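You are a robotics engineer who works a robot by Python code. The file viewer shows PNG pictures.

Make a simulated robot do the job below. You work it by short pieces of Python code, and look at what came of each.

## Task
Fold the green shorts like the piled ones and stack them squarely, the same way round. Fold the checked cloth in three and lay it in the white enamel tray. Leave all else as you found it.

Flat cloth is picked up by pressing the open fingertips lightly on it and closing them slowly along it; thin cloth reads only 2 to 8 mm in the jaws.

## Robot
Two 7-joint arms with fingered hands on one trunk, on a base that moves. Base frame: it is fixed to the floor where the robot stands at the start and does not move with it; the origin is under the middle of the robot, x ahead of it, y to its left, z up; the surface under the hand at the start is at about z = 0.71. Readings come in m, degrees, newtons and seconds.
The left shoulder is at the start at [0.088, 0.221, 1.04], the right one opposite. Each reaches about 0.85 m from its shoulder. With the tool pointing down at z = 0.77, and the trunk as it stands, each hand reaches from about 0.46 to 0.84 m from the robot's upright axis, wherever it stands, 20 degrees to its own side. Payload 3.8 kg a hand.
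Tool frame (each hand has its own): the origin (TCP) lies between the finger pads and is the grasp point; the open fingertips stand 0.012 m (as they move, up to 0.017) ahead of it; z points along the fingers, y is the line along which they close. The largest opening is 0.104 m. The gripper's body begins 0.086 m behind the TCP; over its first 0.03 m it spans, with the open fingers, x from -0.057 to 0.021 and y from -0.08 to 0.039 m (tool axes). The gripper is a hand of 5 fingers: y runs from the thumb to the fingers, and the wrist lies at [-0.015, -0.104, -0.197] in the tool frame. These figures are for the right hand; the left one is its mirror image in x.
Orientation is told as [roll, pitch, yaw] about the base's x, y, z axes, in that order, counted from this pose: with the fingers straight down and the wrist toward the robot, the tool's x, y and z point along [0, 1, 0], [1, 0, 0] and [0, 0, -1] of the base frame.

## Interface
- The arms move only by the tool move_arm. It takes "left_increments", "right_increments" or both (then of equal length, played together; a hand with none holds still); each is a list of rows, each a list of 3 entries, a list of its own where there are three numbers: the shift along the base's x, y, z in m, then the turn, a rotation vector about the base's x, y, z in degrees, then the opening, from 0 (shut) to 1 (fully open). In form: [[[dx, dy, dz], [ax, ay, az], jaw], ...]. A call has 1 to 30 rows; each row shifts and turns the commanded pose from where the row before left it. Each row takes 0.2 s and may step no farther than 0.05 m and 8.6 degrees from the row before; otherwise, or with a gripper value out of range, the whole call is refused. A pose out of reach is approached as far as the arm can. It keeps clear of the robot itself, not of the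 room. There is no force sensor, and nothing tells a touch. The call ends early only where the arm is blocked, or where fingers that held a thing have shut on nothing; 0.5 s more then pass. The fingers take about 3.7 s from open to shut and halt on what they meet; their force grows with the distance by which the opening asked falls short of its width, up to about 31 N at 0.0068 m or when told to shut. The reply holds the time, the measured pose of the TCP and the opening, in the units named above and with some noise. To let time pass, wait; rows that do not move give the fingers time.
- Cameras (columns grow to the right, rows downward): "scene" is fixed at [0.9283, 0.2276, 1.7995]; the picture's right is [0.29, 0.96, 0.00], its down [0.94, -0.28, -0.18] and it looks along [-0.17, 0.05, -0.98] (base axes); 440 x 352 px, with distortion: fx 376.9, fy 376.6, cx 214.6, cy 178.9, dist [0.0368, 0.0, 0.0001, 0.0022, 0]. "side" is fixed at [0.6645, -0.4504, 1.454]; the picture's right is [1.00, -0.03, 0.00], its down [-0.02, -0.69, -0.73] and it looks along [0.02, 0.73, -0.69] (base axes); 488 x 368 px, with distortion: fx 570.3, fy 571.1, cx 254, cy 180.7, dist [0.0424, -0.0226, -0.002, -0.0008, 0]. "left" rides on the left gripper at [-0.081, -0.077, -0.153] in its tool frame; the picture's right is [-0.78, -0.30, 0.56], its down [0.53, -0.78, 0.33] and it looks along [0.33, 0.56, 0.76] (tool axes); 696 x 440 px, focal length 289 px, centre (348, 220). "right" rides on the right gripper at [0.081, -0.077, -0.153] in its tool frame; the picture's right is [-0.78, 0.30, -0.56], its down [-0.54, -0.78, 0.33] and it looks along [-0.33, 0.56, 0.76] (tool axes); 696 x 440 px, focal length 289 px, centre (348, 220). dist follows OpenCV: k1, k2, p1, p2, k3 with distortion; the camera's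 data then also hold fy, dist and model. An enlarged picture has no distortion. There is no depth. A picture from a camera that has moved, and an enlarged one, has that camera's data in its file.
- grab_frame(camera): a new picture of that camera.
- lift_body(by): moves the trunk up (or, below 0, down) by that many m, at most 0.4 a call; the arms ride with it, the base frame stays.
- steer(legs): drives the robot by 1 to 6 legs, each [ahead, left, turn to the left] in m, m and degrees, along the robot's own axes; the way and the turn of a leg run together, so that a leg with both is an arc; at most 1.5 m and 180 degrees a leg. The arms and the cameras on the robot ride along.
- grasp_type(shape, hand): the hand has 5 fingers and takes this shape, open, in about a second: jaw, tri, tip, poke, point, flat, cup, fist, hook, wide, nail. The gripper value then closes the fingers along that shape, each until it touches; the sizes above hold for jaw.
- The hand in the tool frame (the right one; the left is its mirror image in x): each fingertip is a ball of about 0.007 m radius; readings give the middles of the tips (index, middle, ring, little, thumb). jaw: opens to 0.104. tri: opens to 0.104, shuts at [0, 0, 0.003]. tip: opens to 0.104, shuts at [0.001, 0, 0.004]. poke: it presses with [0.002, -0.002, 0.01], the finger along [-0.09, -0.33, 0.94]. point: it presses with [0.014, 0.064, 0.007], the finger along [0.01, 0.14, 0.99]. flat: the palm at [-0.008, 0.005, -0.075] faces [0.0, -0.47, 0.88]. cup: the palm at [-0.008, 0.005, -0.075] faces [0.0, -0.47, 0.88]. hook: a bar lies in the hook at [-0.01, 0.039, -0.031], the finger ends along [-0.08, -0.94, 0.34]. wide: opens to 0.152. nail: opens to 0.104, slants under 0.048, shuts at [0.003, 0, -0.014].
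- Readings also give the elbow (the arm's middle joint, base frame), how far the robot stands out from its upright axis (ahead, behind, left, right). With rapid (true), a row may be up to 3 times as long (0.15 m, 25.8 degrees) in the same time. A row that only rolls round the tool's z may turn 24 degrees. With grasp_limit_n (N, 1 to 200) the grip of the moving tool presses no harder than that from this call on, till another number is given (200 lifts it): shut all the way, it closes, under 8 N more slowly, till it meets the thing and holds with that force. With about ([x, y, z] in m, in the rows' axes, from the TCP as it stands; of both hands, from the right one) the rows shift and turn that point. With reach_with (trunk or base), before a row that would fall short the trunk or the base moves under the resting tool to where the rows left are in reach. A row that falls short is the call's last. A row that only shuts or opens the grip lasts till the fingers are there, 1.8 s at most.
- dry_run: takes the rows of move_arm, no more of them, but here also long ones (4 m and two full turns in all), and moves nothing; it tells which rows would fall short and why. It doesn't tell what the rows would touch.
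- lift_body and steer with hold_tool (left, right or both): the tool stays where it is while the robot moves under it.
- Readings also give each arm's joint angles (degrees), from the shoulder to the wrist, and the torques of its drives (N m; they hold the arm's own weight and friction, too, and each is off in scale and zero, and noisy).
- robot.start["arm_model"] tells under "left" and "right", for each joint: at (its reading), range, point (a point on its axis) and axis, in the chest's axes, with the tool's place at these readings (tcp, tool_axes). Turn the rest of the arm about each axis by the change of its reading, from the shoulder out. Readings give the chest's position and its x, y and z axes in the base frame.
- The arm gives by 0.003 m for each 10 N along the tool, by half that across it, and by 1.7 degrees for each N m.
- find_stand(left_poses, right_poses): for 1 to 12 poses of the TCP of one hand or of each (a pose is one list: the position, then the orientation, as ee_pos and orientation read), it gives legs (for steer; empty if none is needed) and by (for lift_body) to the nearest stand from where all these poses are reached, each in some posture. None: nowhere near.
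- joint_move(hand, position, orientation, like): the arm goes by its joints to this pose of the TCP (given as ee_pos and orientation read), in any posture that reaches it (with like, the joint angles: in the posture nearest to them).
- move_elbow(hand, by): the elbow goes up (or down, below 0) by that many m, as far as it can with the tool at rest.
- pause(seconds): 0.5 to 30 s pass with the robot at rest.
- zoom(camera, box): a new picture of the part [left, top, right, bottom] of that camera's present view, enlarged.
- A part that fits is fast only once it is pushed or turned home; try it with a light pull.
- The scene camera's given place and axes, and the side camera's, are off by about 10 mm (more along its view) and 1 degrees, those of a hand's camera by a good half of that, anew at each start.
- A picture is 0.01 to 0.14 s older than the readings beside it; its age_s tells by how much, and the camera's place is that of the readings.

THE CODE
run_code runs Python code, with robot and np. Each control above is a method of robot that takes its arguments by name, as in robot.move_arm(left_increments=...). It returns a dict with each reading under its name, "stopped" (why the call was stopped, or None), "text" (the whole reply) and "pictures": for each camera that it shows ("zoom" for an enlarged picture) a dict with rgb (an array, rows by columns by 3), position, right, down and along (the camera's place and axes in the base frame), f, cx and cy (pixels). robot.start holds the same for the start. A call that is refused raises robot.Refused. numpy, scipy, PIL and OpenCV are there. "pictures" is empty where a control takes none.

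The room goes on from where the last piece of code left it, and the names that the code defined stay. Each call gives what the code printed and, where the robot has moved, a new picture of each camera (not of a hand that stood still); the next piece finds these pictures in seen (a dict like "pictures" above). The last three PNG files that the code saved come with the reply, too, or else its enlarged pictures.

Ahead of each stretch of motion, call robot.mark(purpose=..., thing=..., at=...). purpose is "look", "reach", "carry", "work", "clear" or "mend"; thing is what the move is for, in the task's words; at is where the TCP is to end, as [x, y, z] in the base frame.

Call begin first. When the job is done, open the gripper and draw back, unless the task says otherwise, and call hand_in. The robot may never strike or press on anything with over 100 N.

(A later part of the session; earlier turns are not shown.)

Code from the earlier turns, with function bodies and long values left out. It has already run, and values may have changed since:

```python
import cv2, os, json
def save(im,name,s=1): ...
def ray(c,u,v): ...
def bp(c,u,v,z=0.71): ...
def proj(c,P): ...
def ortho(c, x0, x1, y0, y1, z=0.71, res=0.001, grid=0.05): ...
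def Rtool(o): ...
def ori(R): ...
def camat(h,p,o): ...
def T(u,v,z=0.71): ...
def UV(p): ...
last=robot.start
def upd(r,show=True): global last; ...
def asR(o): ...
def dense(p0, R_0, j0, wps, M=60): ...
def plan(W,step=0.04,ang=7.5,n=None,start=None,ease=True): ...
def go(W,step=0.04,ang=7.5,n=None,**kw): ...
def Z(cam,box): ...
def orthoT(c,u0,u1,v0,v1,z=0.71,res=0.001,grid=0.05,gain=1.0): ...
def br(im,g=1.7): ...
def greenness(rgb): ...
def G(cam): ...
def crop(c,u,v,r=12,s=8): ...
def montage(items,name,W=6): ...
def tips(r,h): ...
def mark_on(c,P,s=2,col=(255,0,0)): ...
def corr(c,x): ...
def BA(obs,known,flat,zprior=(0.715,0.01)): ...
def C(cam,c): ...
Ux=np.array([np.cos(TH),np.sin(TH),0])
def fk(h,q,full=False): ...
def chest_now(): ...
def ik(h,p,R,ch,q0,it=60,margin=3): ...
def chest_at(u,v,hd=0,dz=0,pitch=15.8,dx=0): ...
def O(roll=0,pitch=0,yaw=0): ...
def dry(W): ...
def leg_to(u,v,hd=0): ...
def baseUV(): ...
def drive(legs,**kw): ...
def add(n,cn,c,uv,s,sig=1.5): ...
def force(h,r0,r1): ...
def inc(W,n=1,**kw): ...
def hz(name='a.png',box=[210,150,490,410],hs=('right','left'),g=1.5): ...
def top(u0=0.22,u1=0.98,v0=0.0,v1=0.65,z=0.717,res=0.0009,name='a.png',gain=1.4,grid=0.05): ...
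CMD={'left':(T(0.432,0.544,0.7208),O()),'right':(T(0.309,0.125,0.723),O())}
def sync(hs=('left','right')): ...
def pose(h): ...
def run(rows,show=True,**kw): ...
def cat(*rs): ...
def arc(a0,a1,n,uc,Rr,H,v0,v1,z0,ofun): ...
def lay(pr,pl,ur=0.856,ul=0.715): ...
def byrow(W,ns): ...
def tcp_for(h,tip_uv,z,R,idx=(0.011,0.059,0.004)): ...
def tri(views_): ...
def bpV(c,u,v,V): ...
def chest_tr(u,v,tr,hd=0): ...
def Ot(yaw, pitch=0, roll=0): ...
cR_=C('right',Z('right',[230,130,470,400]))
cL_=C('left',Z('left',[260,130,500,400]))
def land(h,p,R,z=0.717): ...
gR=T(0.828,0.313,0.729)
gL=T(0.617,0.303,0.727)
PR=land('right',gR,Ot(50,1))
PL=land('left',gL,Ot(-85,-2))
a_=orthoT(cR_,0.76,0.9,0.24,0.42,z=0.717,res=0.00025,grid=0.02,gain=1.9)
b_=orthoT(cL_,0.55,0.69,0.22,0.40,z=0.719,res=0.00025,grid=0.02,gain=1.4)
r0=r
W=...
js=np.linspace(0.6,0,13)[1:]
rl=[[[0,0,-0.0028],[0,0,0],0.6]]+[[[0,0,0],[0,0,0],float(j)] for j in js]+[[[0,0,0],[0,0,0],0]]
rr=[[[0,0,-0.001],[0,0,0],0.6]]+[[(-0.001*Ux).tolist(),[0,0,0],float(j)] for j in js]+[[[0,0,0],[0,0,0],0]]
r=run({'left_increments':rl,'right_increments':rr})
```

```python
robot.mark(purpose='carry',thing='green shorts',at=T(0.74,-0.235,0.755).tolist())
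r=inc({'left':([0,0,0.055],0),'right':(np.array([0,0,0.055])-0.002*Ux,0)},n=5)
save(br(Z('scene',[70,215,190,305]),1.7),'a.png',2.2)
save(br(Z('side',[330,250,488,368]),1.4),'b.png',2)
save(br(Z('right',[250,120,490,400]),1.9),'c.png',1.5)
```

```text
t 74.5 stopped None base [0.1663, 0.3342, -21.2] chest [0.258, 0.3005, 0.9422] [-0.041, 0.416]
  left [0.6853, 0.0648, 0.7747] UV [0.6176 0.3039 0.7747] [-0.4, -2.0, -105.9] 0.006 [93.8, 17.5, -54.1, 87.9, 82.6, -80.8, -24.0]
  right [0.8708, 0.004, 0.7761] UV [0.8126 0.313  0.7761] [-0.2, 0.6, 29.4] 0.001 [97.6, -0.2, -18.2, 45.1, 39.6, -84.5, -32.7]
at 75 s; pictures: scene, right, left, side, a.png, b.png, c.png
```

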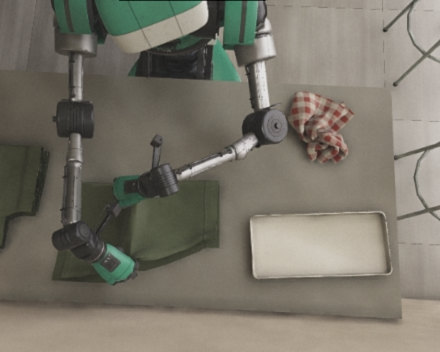

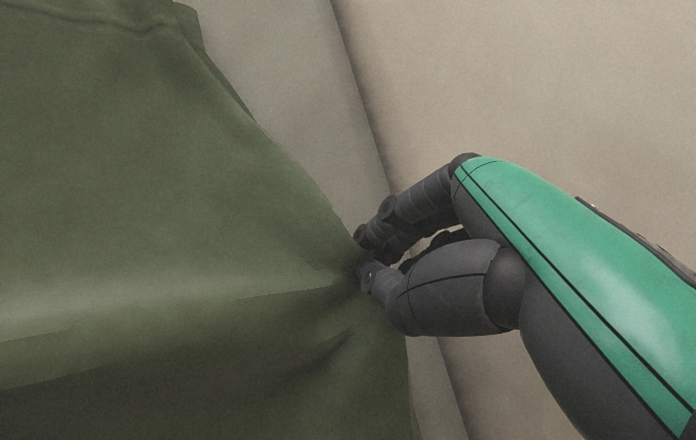

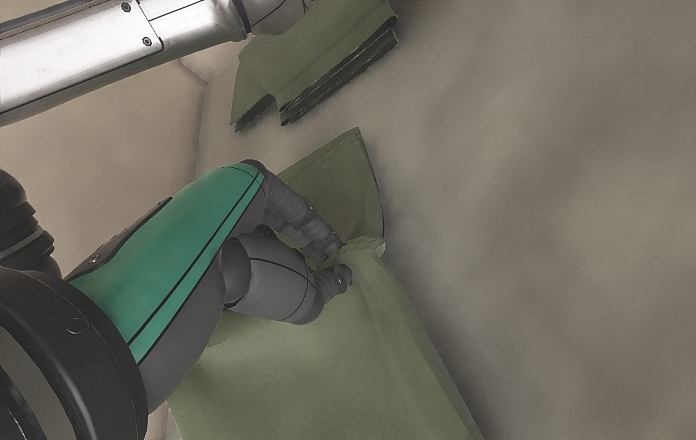

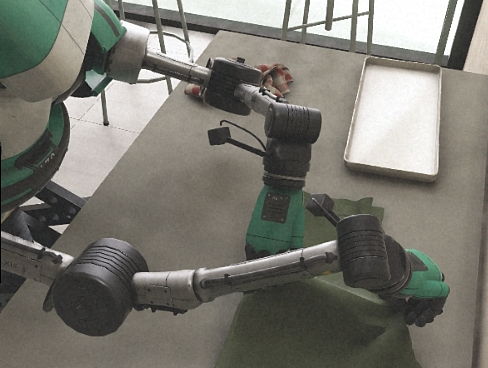

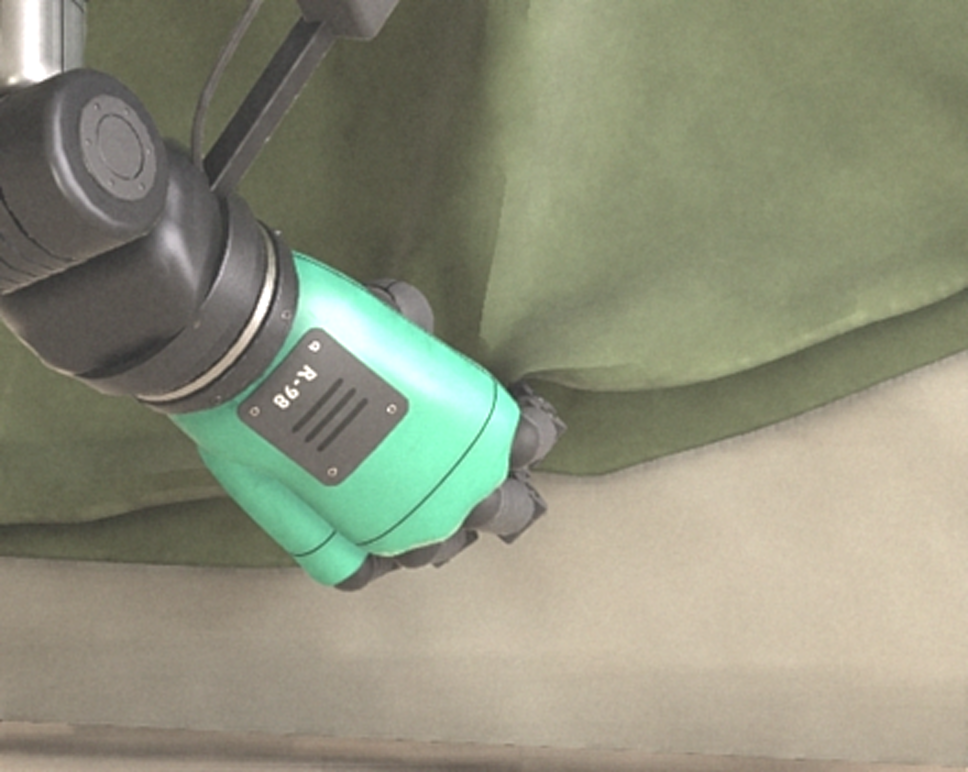

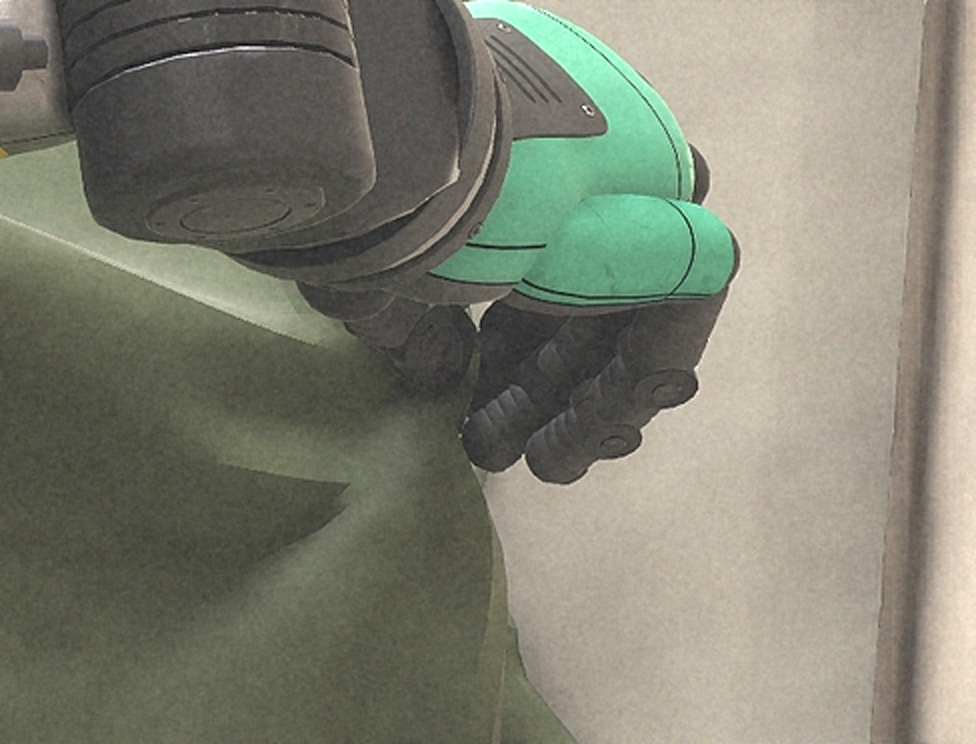

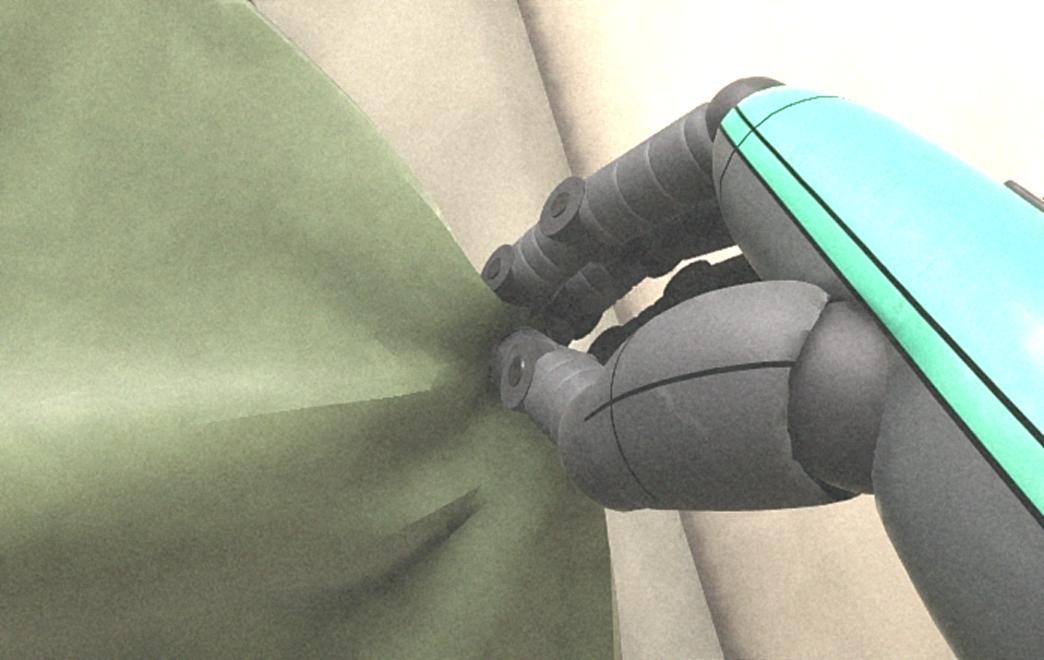

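```python
robot.mark(purpose='mend',thing='green shorts',at=T(0.82,0.305,0.755).tolist())
sync()
WR=[(T(0.818,0.313,0.729),Ot(50,0.5),0),(T(0.823,0.315,0.735),Ot(48,0),0.3),(T(0.826,0.312,0.765),Ot(30,-1),0.46)]
WL=[(T(0.617,0.303,0.728),Ot(-85,-2),0)]*3
r1=byrow({'right':WR,'left':WL},[4,5,4])
d=robot.dry_run(**r1)['text'].split('left fingertips')[0]; print(d)
if 'every row' in d:
    r=run(r1); _=top(0.5,0.98,0.0,0.65,z=0.717,res=0.0007)
    cR_=C('right',Z('right',[200,130,470,420])); save(br(cR_,1.9),'b.png',1.5)
    save(br(Z('side',[330,250,488,368]),1.4),'c.png',2)
```

```text
every row is in reach

t 77.8 stopped None base [0.1663, 0.3342, -21.2] chest [0.2579, 0.3006, 0.942] [-0.041, 0.416]
  left [0.6849, 0.0635, 0.7282] UV [0.6177 0.3026 0.7282] [0.0, -1.9, -105.9] 0.0037 [89.8, 18.9, -57.1, 88.6, 80.5, -76.1, -26.2]
  right [0.8833, -0.002, 0.7651] UV [0.8264 0.3118 0.7651] [0.1, -1.2, 9.2] 0.0462 [92.0, 0.0, -20.2, 54.0, 28.4, -80.0, -10.7]
at 78 s; pictures: scene, right, left, side, a.png, b.png, c.png
```

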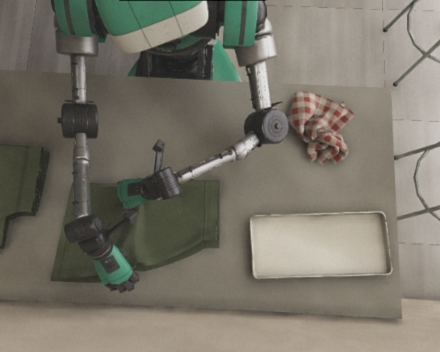

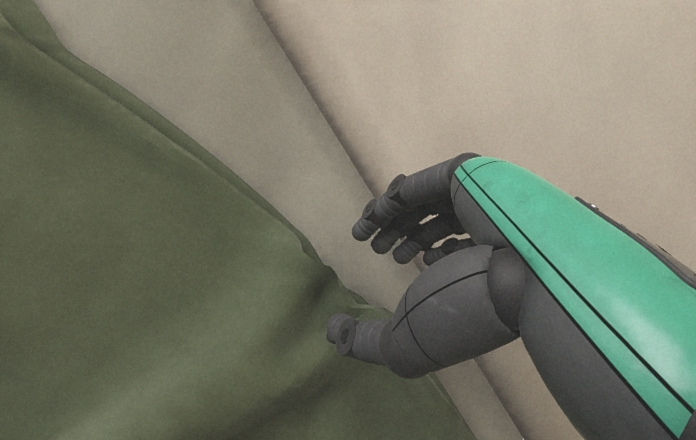

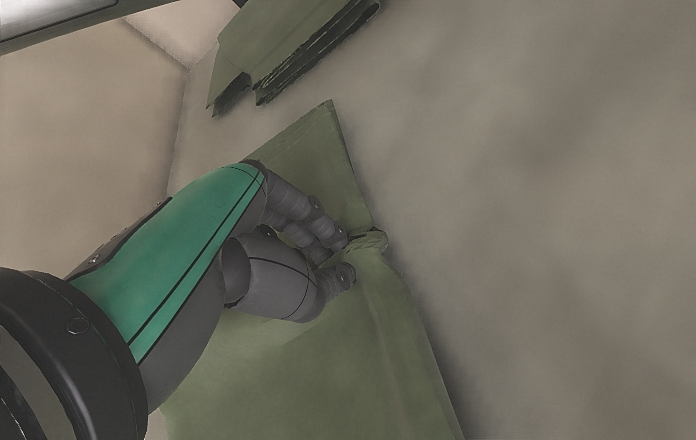

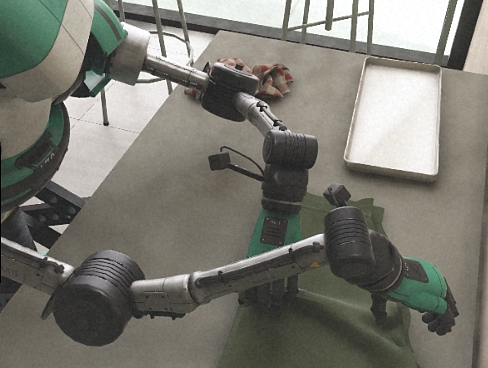

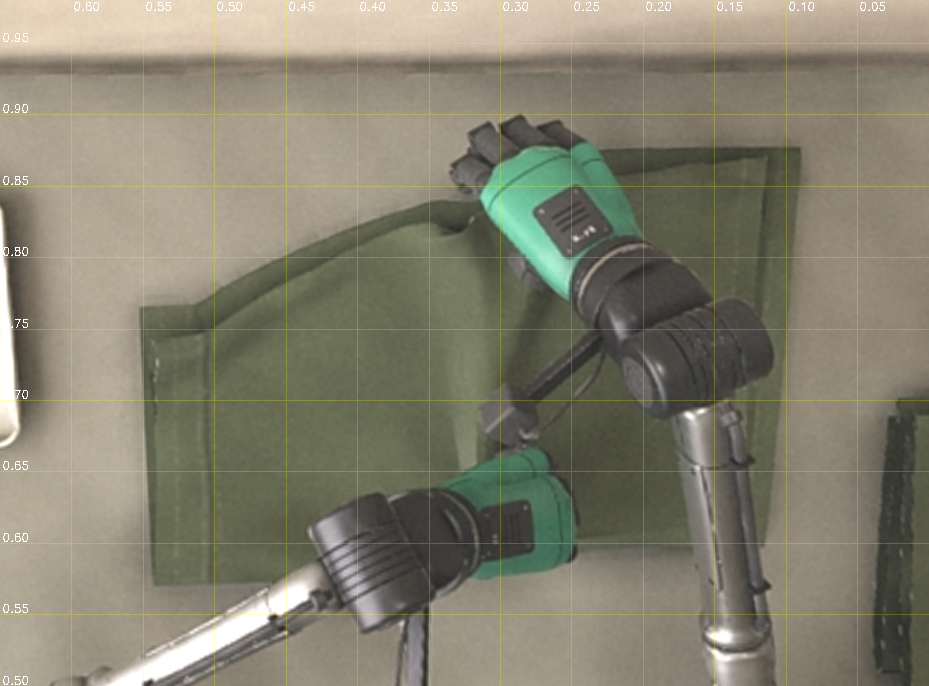

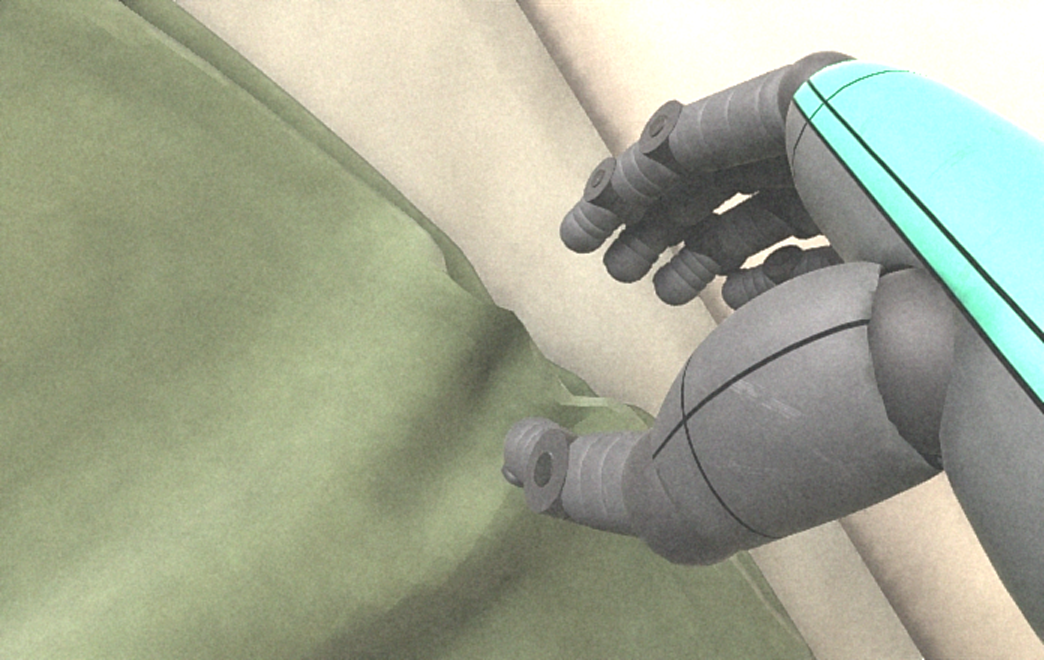

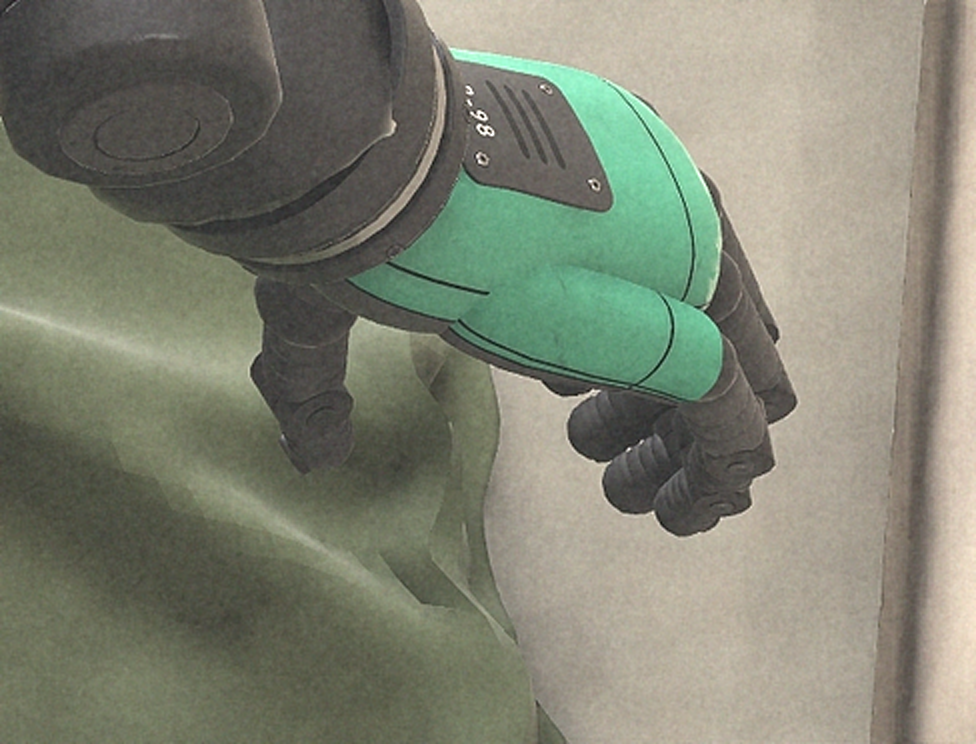

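```python
cS_=C('side',Z('side',[350,270,460,368]))
a_=orthoT(cR_,0.76,0.9,0.22,0.40,z=0.714,res=0.0003,grid=0.02,gain=1.9)
b_=orthoT(cS_,0.76,0.9,0.22,0.40,z=0.714,res=0.0003,grid=0.02,gain=1.5)
c_=orthoT(C('scene',Z('scene',[85,235,165,295])),0.76,0.9,0.22,0.40,z=0.714,res=0.0003,grid=0.02,gain=1.7)
save(np.vstack([np.hstack([a_,b_]),np.hstack([c_,c_*0])]),'a.png')
```

```text
at 78 s; pictures: a.png
```

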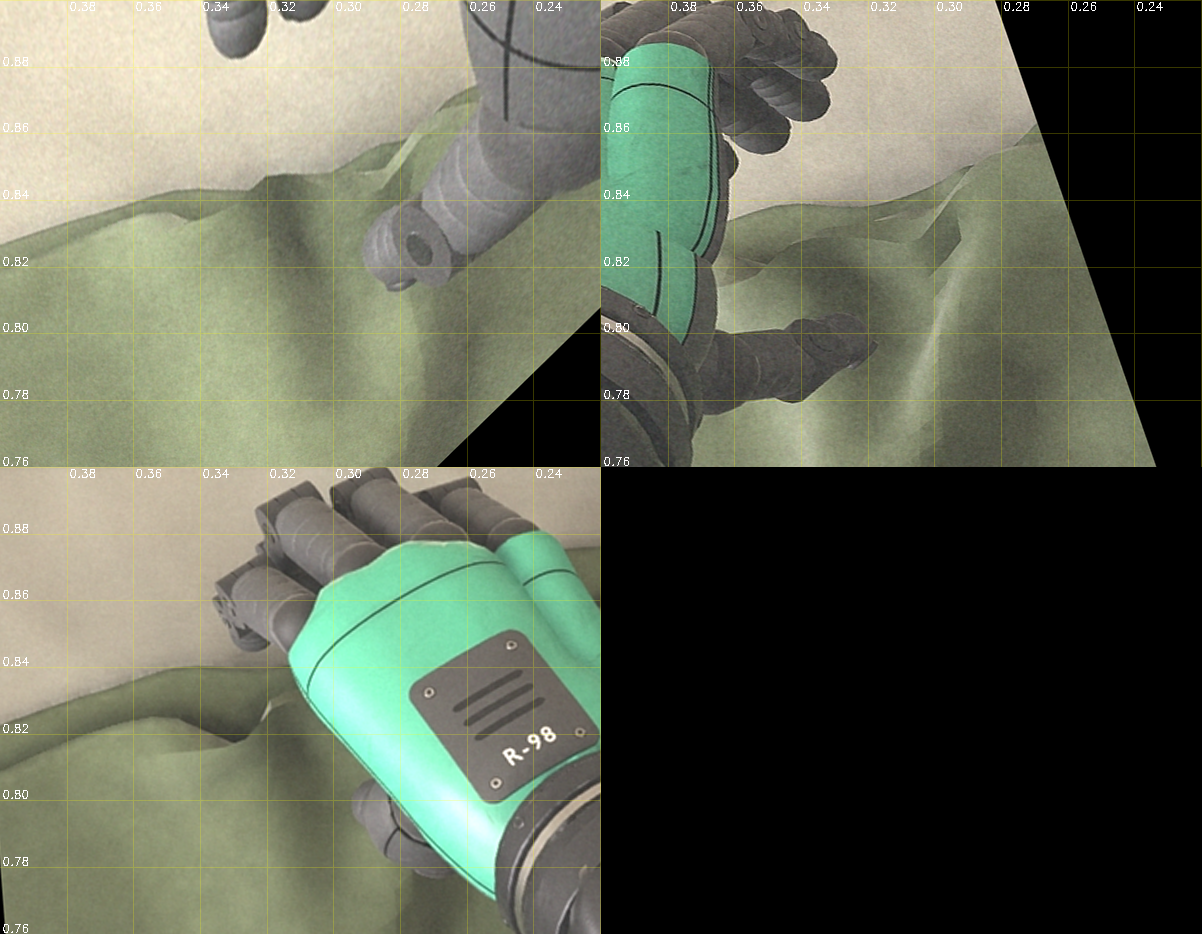

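```python
r0=last
W={'right':[(T(0.817,0.298,0.742),Ot(20,-1.5),0.46),(T(0.8145,0.297,0.722),Ot(20,-1.5),0.46)]}
r1=byrow(W,[3,3]); d=robot.dry_run(**r1)['text'].split('fingertips')[0]; print(d)
if 'every row' in d:
    r=run(r1); print(force('right',r0,r),r['right_fingertips'],[UV(p) for p in tips(r,'right')])
    save(br(Z('right',[260,170,460,390]),1.9),'b.png',1.5)
    save(br(Z('side',[360,290,460,368]),1.5),'c.png',2)
```

```text
every row is in reach
right 
t 79.4 stopped None base [0.1663, 0.3342, -21.2] chest [0.2569, 0.301, 0.9419] [-0.041, 0.416]
  left [0.6839, 0.0639, 0.7283] UV [0.6166 0.3026 0.7283] [0.0, -2.0, -105.9] 0.0037 [89.8, 18.9, -57.1, 88.6, 80.5, -76.1, -26.2]
  right [0.8669, -0.0115, 0.7281] UV [0.8145 0.2971 0.7281] [-0.1, -1.6, -0.9] 0.047 [85.9, 7.8, -31.0, 64.7, 30.0, -77.2, 5.8]
(array([-2.7025,  0.7451, 11.248 ]), array([-7.18,  0.02, -0.52, -4.11, -0.35, -0.78, -0.1 ])) [[0.006, 0.0313, 0.0037], [-0.0105, 0.0316, 0.0041], [-0.0276, 0.033, 0.0], [-0.0432, 0.0346, -0.0124], [0.0005, -0.0303, 0.0028]] [array([0.842 , 0.3134, 0.7253]), array([0.8479, 0.298 , 0.7249]), array([0.8549, 0.2824, 0.7291]), array([0.8614, 0.2681, 0.7415]), array([0.7859, 0.2873, 0.7245])]
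at 79 s; pictures: scene, right, side, b.png, c.png
```

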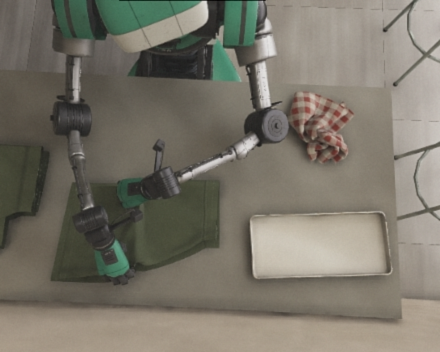

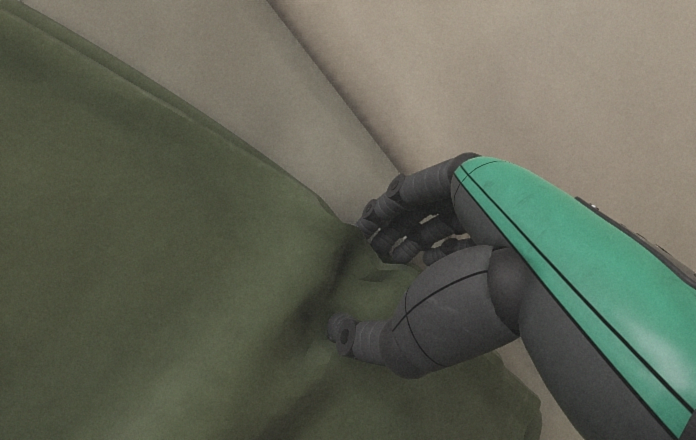

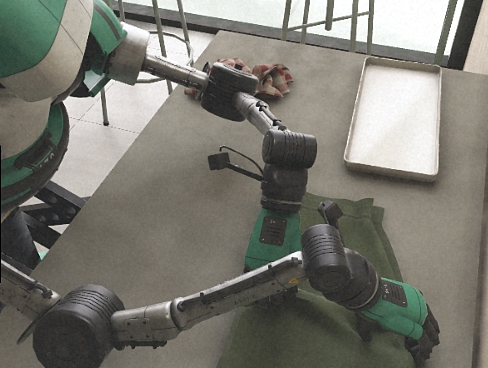

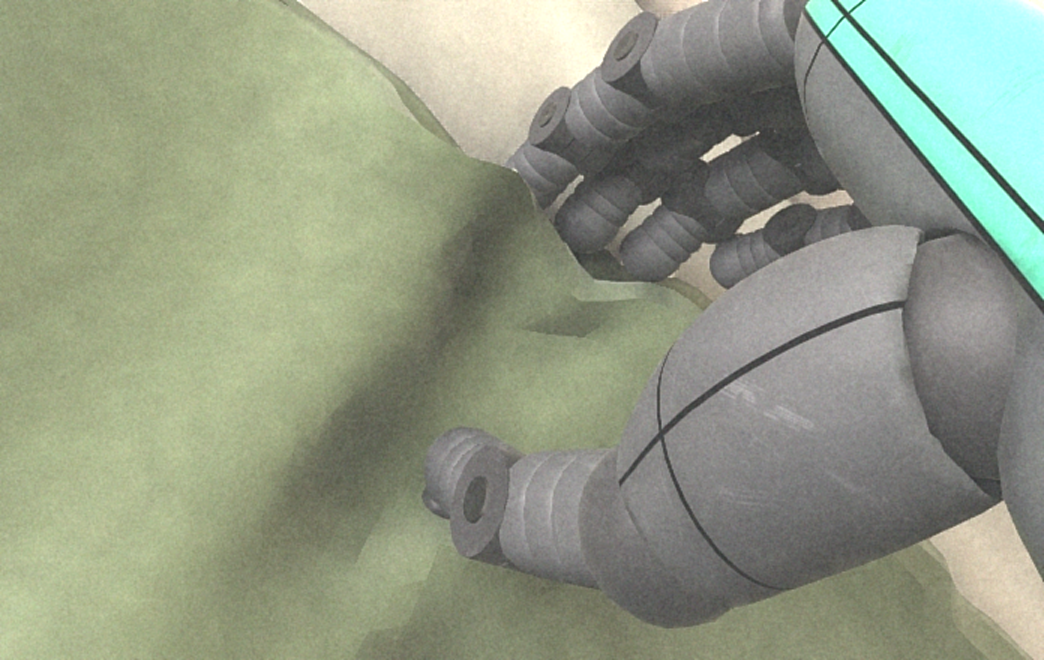

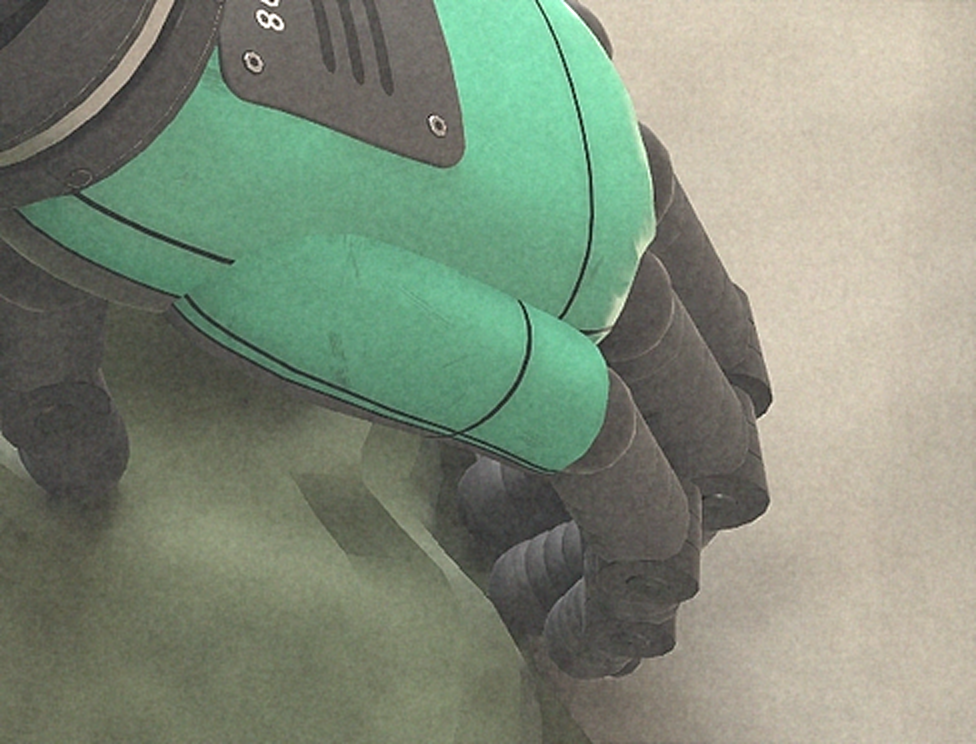

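```python
yv=Ot(20,0)[:,1]; p0=CMD['right'][0]
W={'right':[(p0+[0,0,-0.0018],Ot(20,2.0),0.46)]}
r=run(byrow(W,[2])); print(force('right',r0,r),[UV(p) for p in tips(r,'right')])
```

```text
t 80.2 stopped None base [0.1663, 0.3342, -21.2] chest [0.2571, 0.3009, 0.9416] [-0.041, 0.416]
  left [0.6838, 0.0637, 0.7287] UV [0.6166 0.3024 0.7287] [0.1, -1.9, -105.9] 0.0037 [89.9, 18.9, -57.1, 88.7, 80.5, -76.2, -26.1]
  right [0.8675, -0.0113, 0.726] UV [0.815  0.2975 0.726 ] [0.0, 1.5, -0.9] 0.048 [88.5, 6.3, -31.3, 59.9, 30.5, -78.8, 4.9]
(array([-0.3762, -0.1644, 10.6003]), array([-6.94, -0.11, -0.74, -4.14, -0.07, -1.01, -0.07])) [array([0.8423, 0.3138, 0.7215]), array([0.8481, 0.2983, 0.7211]), array([0.8554, 0.2828, 0.7251]), array([0.8625, 0.2688, 0.7375]), array([0.7863, 0.2876, 0.724 ])]
at 80 s; pictures: scene, right, side
```

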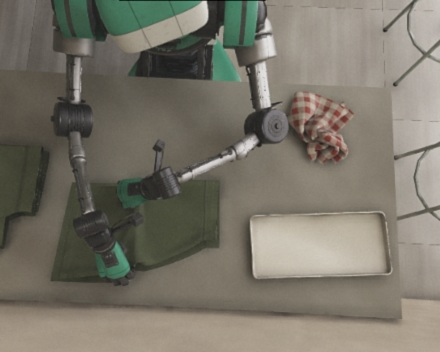

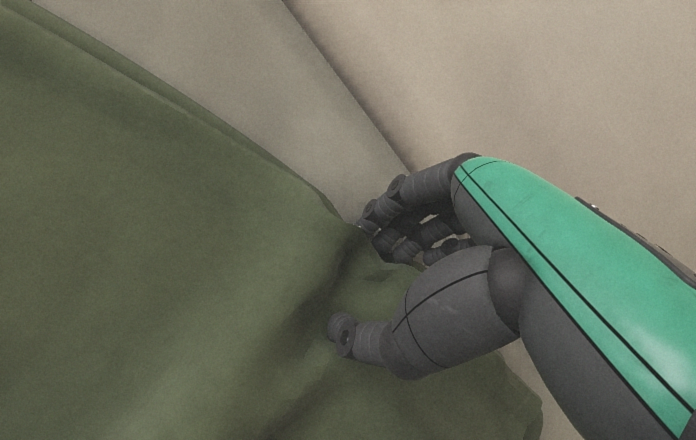

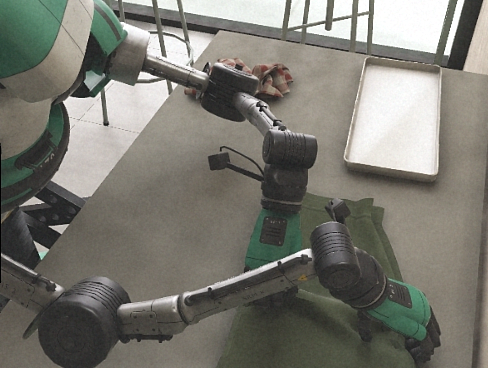

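```python
p0=CMD['right'][0]; yh=yv*[1,1,0]
W={'right':[(p0-0.0235*yh+[0,0,-0.0005],Ot(20,5.0),0.02),(p0-0.026*yh+[0,0,-0.0005],Ot(20,5.0),0.0)]}
r=run(byrow(W,[12,3])); print(force('right',r0,r),r['right_fingertips'],[UV(p) for p in tips(r,'right')])
save(br(Z('right',[260,170,460,390]),1.9),'b.png',1.5)
save(br(Z('side',[330,270,460,368]),1.5),'c.png',2); _=top(0.5,0.98,0.0,0.65,z=0.717,res=0.0007)
```

```text
t 83.6 stopped None base [0.1663, 0.3342, -21.2] chest [0.2574, 0.3008, 0.9416] [-0.041, 0.416]
  left [0.6838, 0.0638, 0.7287] UV [0.6166 0.3025 0.7287] [0.0, -2.0, -106.0] 0.0035 [89.9, 18.9, -57.0, 88.8, 80.6, -76.2, -26.1]
  right [0.8418, -0.0112, 0.7257] UV [0.7909 0.2885 0.7257] [-0.2, 4.2, -0.8] 0.0088 [85.9, 8.6, -31.1, 66.8, 31.0, -84.5, 6.3]
(array([ 2.5521,  1.3098, 10.5824]), array([-7.56,  1.36, -0.72, -3.67, -0.32, -1.53,  0.  ])) [[0.0004, 0.0147, 0.0048], [-0.0119, 0.0096, 0.0034], [-0.0263, 0.009, 0.0012], [-0.0436, 0.0094, -0.0112], [0.0006, 0.0, -0.0012]] [array([0.8042, 0.2937, 0.7198]), array([0.8038, 0.2805, 0.7216]), array([0.8083, 0.2668, 0.7239]), array([0.8154, 0.251 , 0.7363]), array([0.7908, 0.2891, 0.7269])]
at 84 s; pictures: scene, right, side, b.png, c.png, a.png
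```

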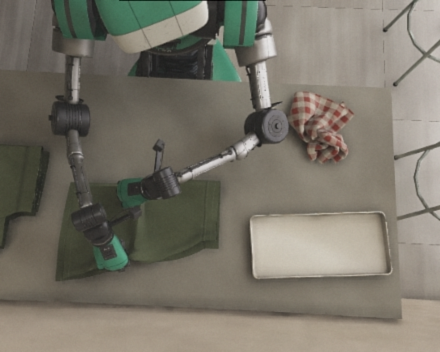

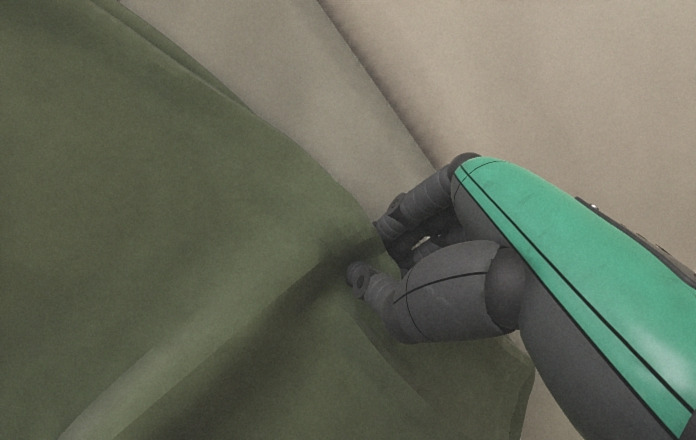

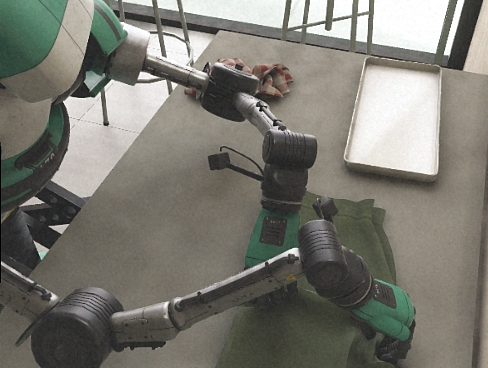

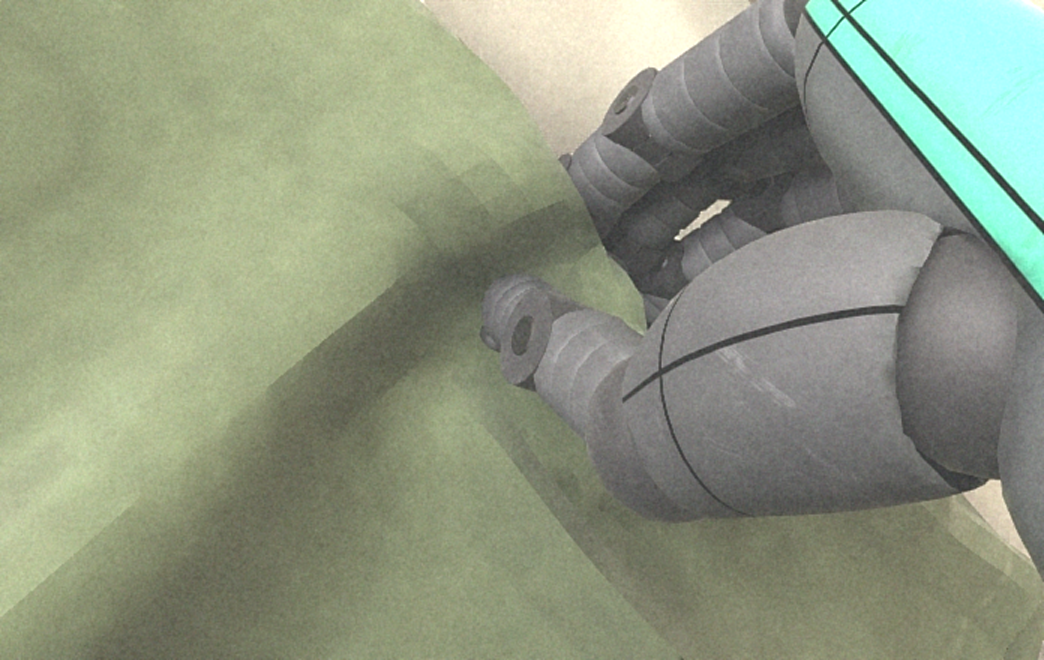

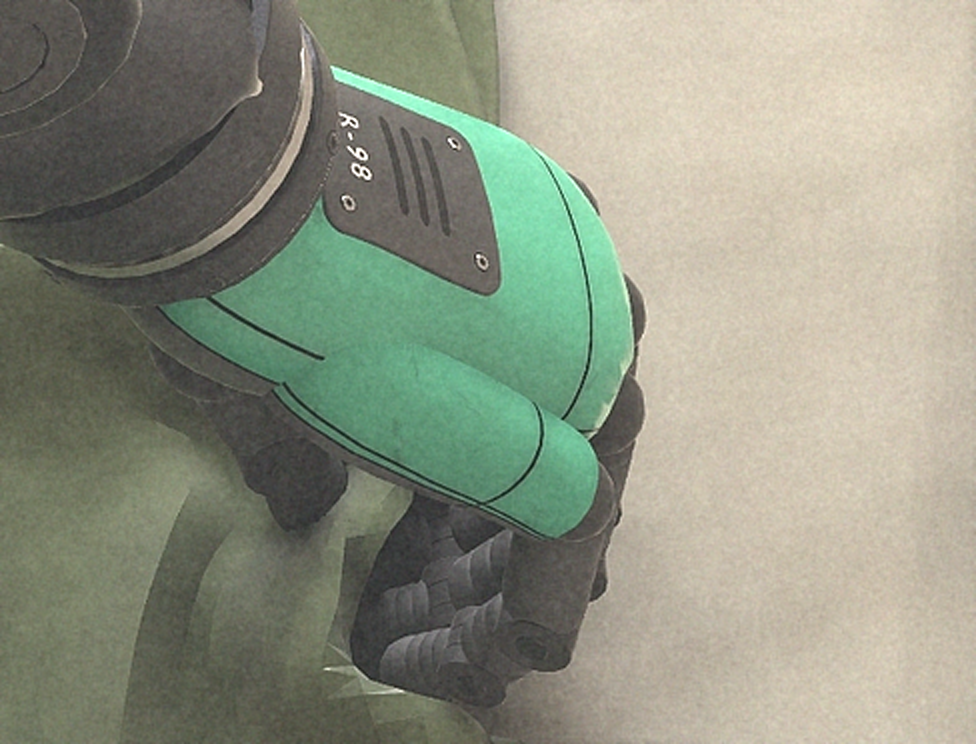

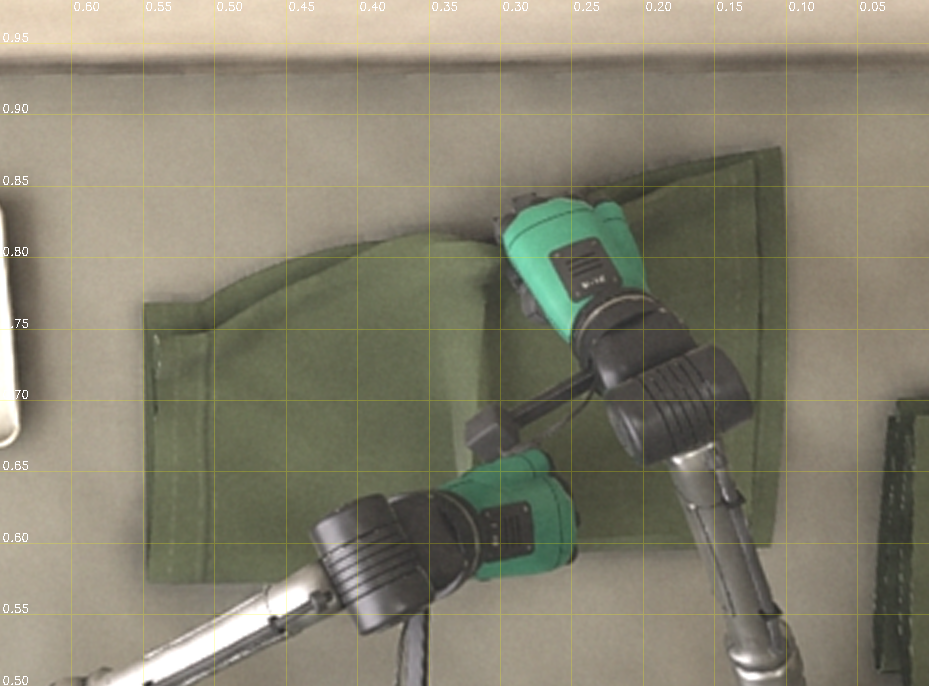

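```python
robot.mark(purpose='carry',thing='green shorts',at=T(0.72,-0.235,0.755).tolist())
W={'right':[(T(0.790,0.29,0.805),Ot(22,2),0)],'left':[(T(0.616,0.302,0.807),Ot(-85,-2),0)]}
r=go(W,step=0.015); print(r['left_fingertips'],r['right_fingertips'])
save(br(Z('scene',[40,190,220,305]),1.7),'a.png',2.2)
save(br(Z('side',[300,220,488,368]),1.4),'b.png',2)
```

```text
t 85.6 stopped None base [0.1663, 0.3342, -21.2] chest [0.2582, 0.3004, 0.9415] [-0.041, 0.416]
  left [0.6834, 0.0631, 0.8069] UV [0.6165 0.3017 0.8069] [0.0, -1.9, -105.9] 0.0035 [97.5, 16.5, -53.2, 87.1, 84.2, -83.1, -22.3]
  right [0.8408, -0.0106, 0.8057] UV [0.7898 0.2887 0.8057] [-0.2, 1.9, 1.0] 0.0075 [94.3, 10.3, -32.5, 67.7, 37.1, -89.1, 6.8]
[[-0.0066, 0.0116, 0.0047], [0.0109, 0.0112, 0.0042], [0.0274, 0.003, 0.0003], [0.043, 0.0069, -0.012], [-0.0015, -0.0042, 0.001]] [[0.0004, 0.0147, 0.0048], [-0.0119, 0.0096, 0.0034], [-0.0259, 0.0075, -0.0005], [-0.0436, 0.0094, -0.0112], [0.002, 0.0003, -0.0009]]
at 86 s; pictures: scene, right, left, side, a.png, b.png
```

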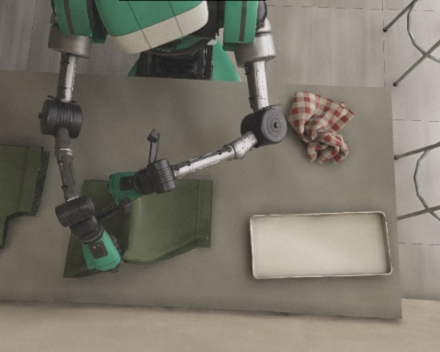

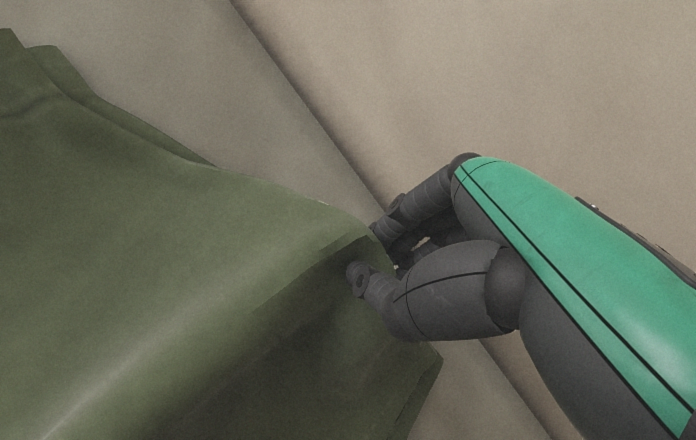

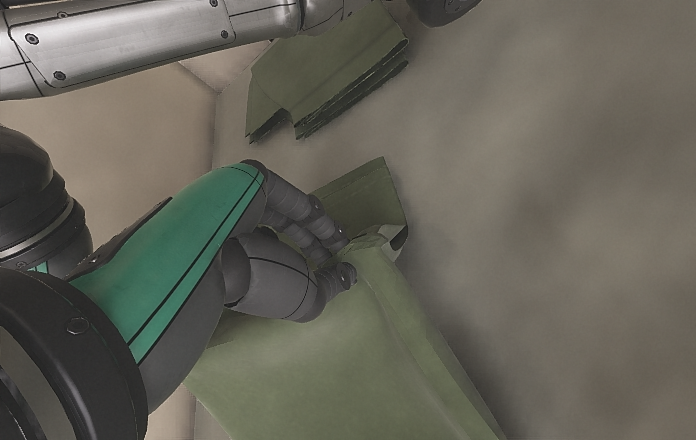

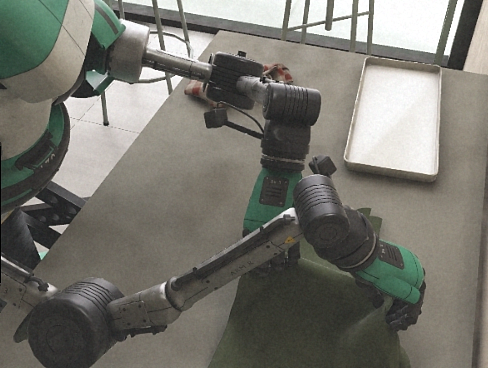

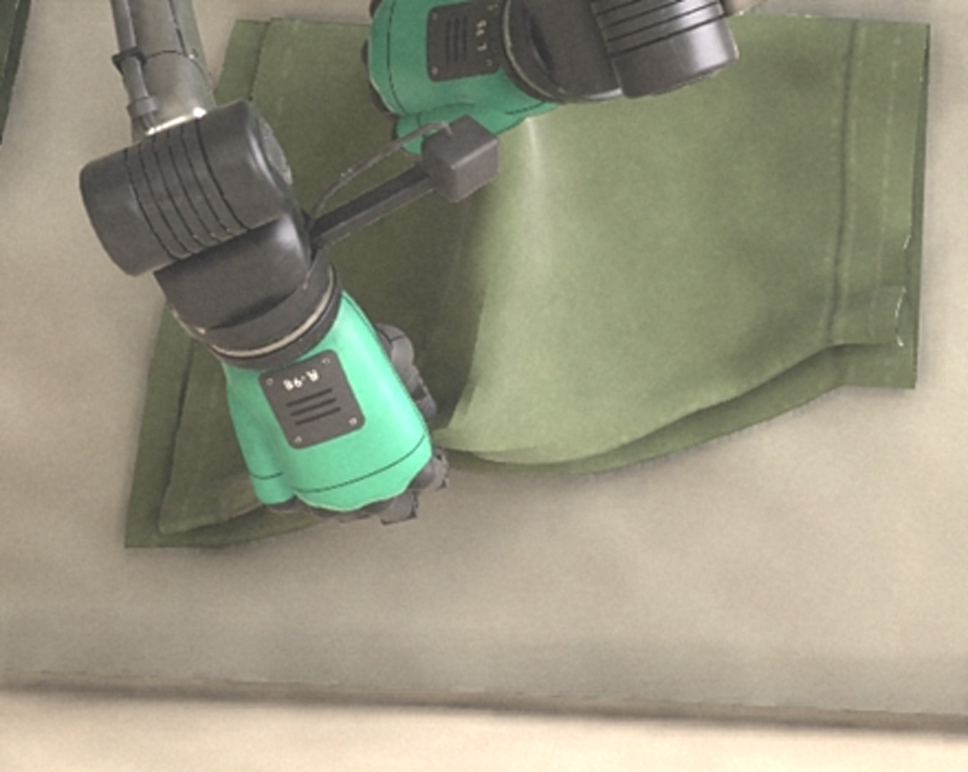

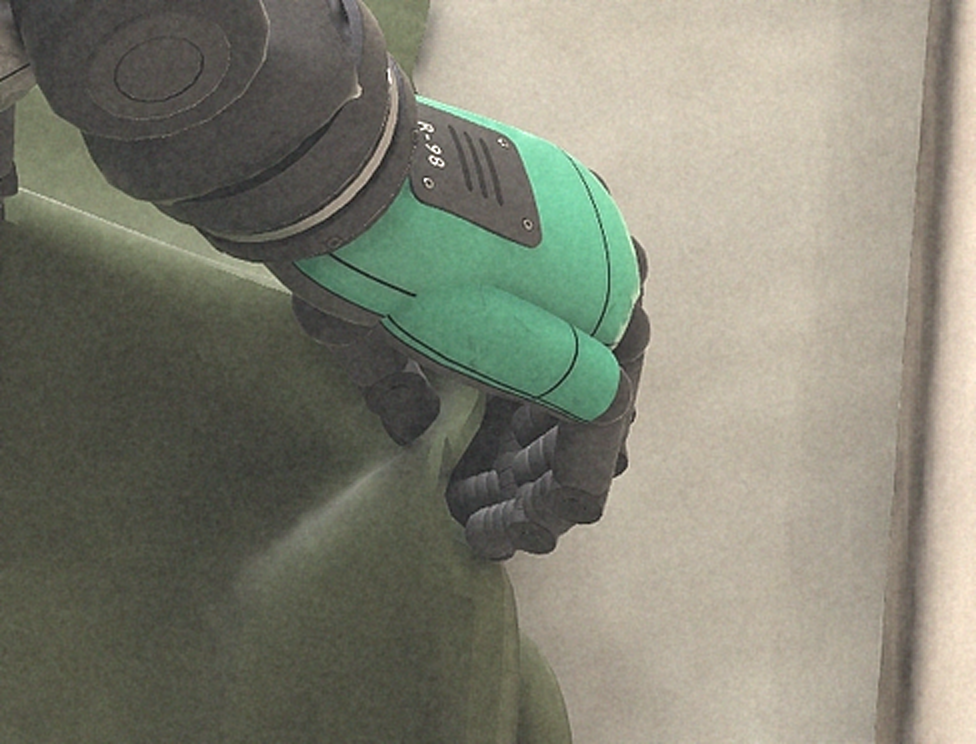

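```python
r=upd(robot.lift_body(by=0.17)); sync(); print(r['chest axes'],UV(r['left_elbow']),UV(r['right_elbow']))
if r['stopped']: print(r['text'][:400])
```

```text
t 88.3 stopped None base [0.1663, 0.3342, -21.2] chest [0.185, 0.3286, 1.1384] [-0.211, 0.246]
  left [0.6845, 0.0625, 0.9748] UV [0.6177 0.3015 0.9748] [0.2, -2.0, -105.9] 0.0035 [77.0, 3.9, -42.0, 64.3, 71.8, -86.7, -39.8]
  right [0.8419, -0.0109, 0.9725] UV [0.7909 0.2888 0.9725] [0.1, 1.9, 1.3] 0.0075 [91.2, -4.1, -20.4, 23.5, 26.6, -69.6, -10.6]
[[0.921, -0.3557, -0.1587], [0.3603, 0.9328, 0.0001], [0.148, -0.0572, 0.9873]] [0.3741 0.5925 1.0429] [0.3847 0.1813 1.12  ]
at 88 s; pictures: scene, right, left, side
```

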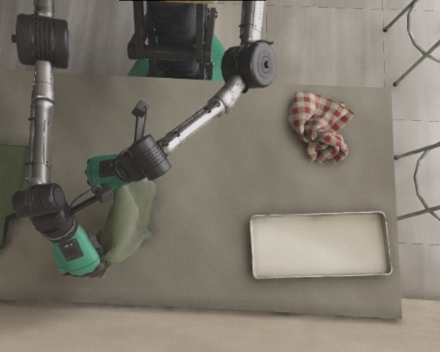

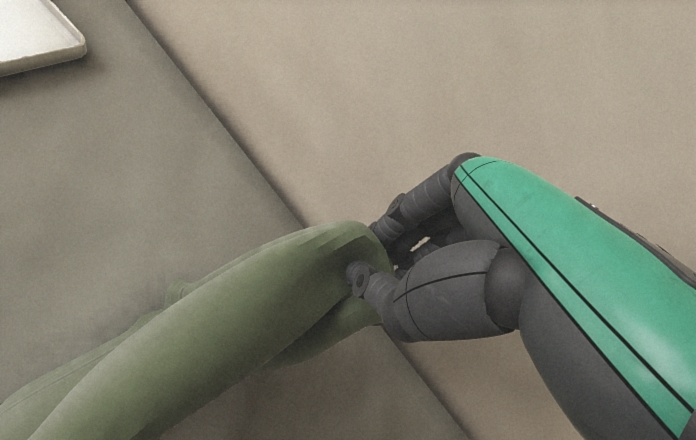

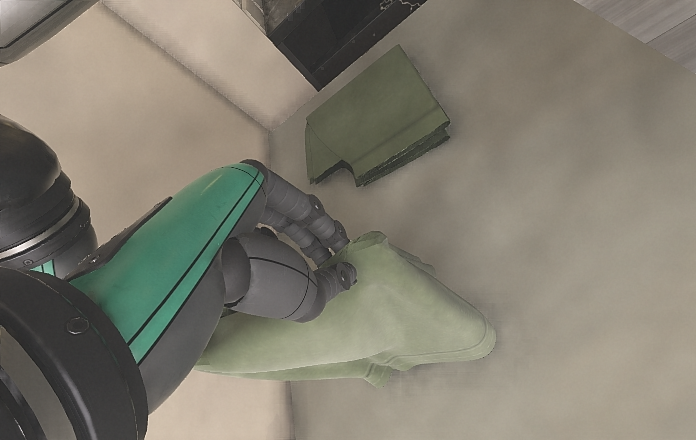

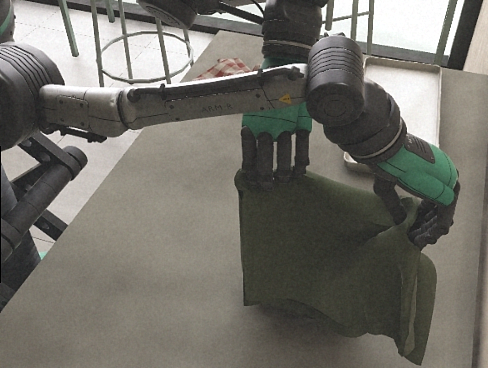

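```python
save(br(Z('side',[220,150,460,368]),1.7),'a.png',2.2)
save(br(Z('scene',[60,160,190,290]),1.6),'b.png',2)
save(br(Z('left',[300,200,520,410]),1.4),'c.png',1.5)
```

```text
at 90 s; pictures: a.png, b.png, c.png
```

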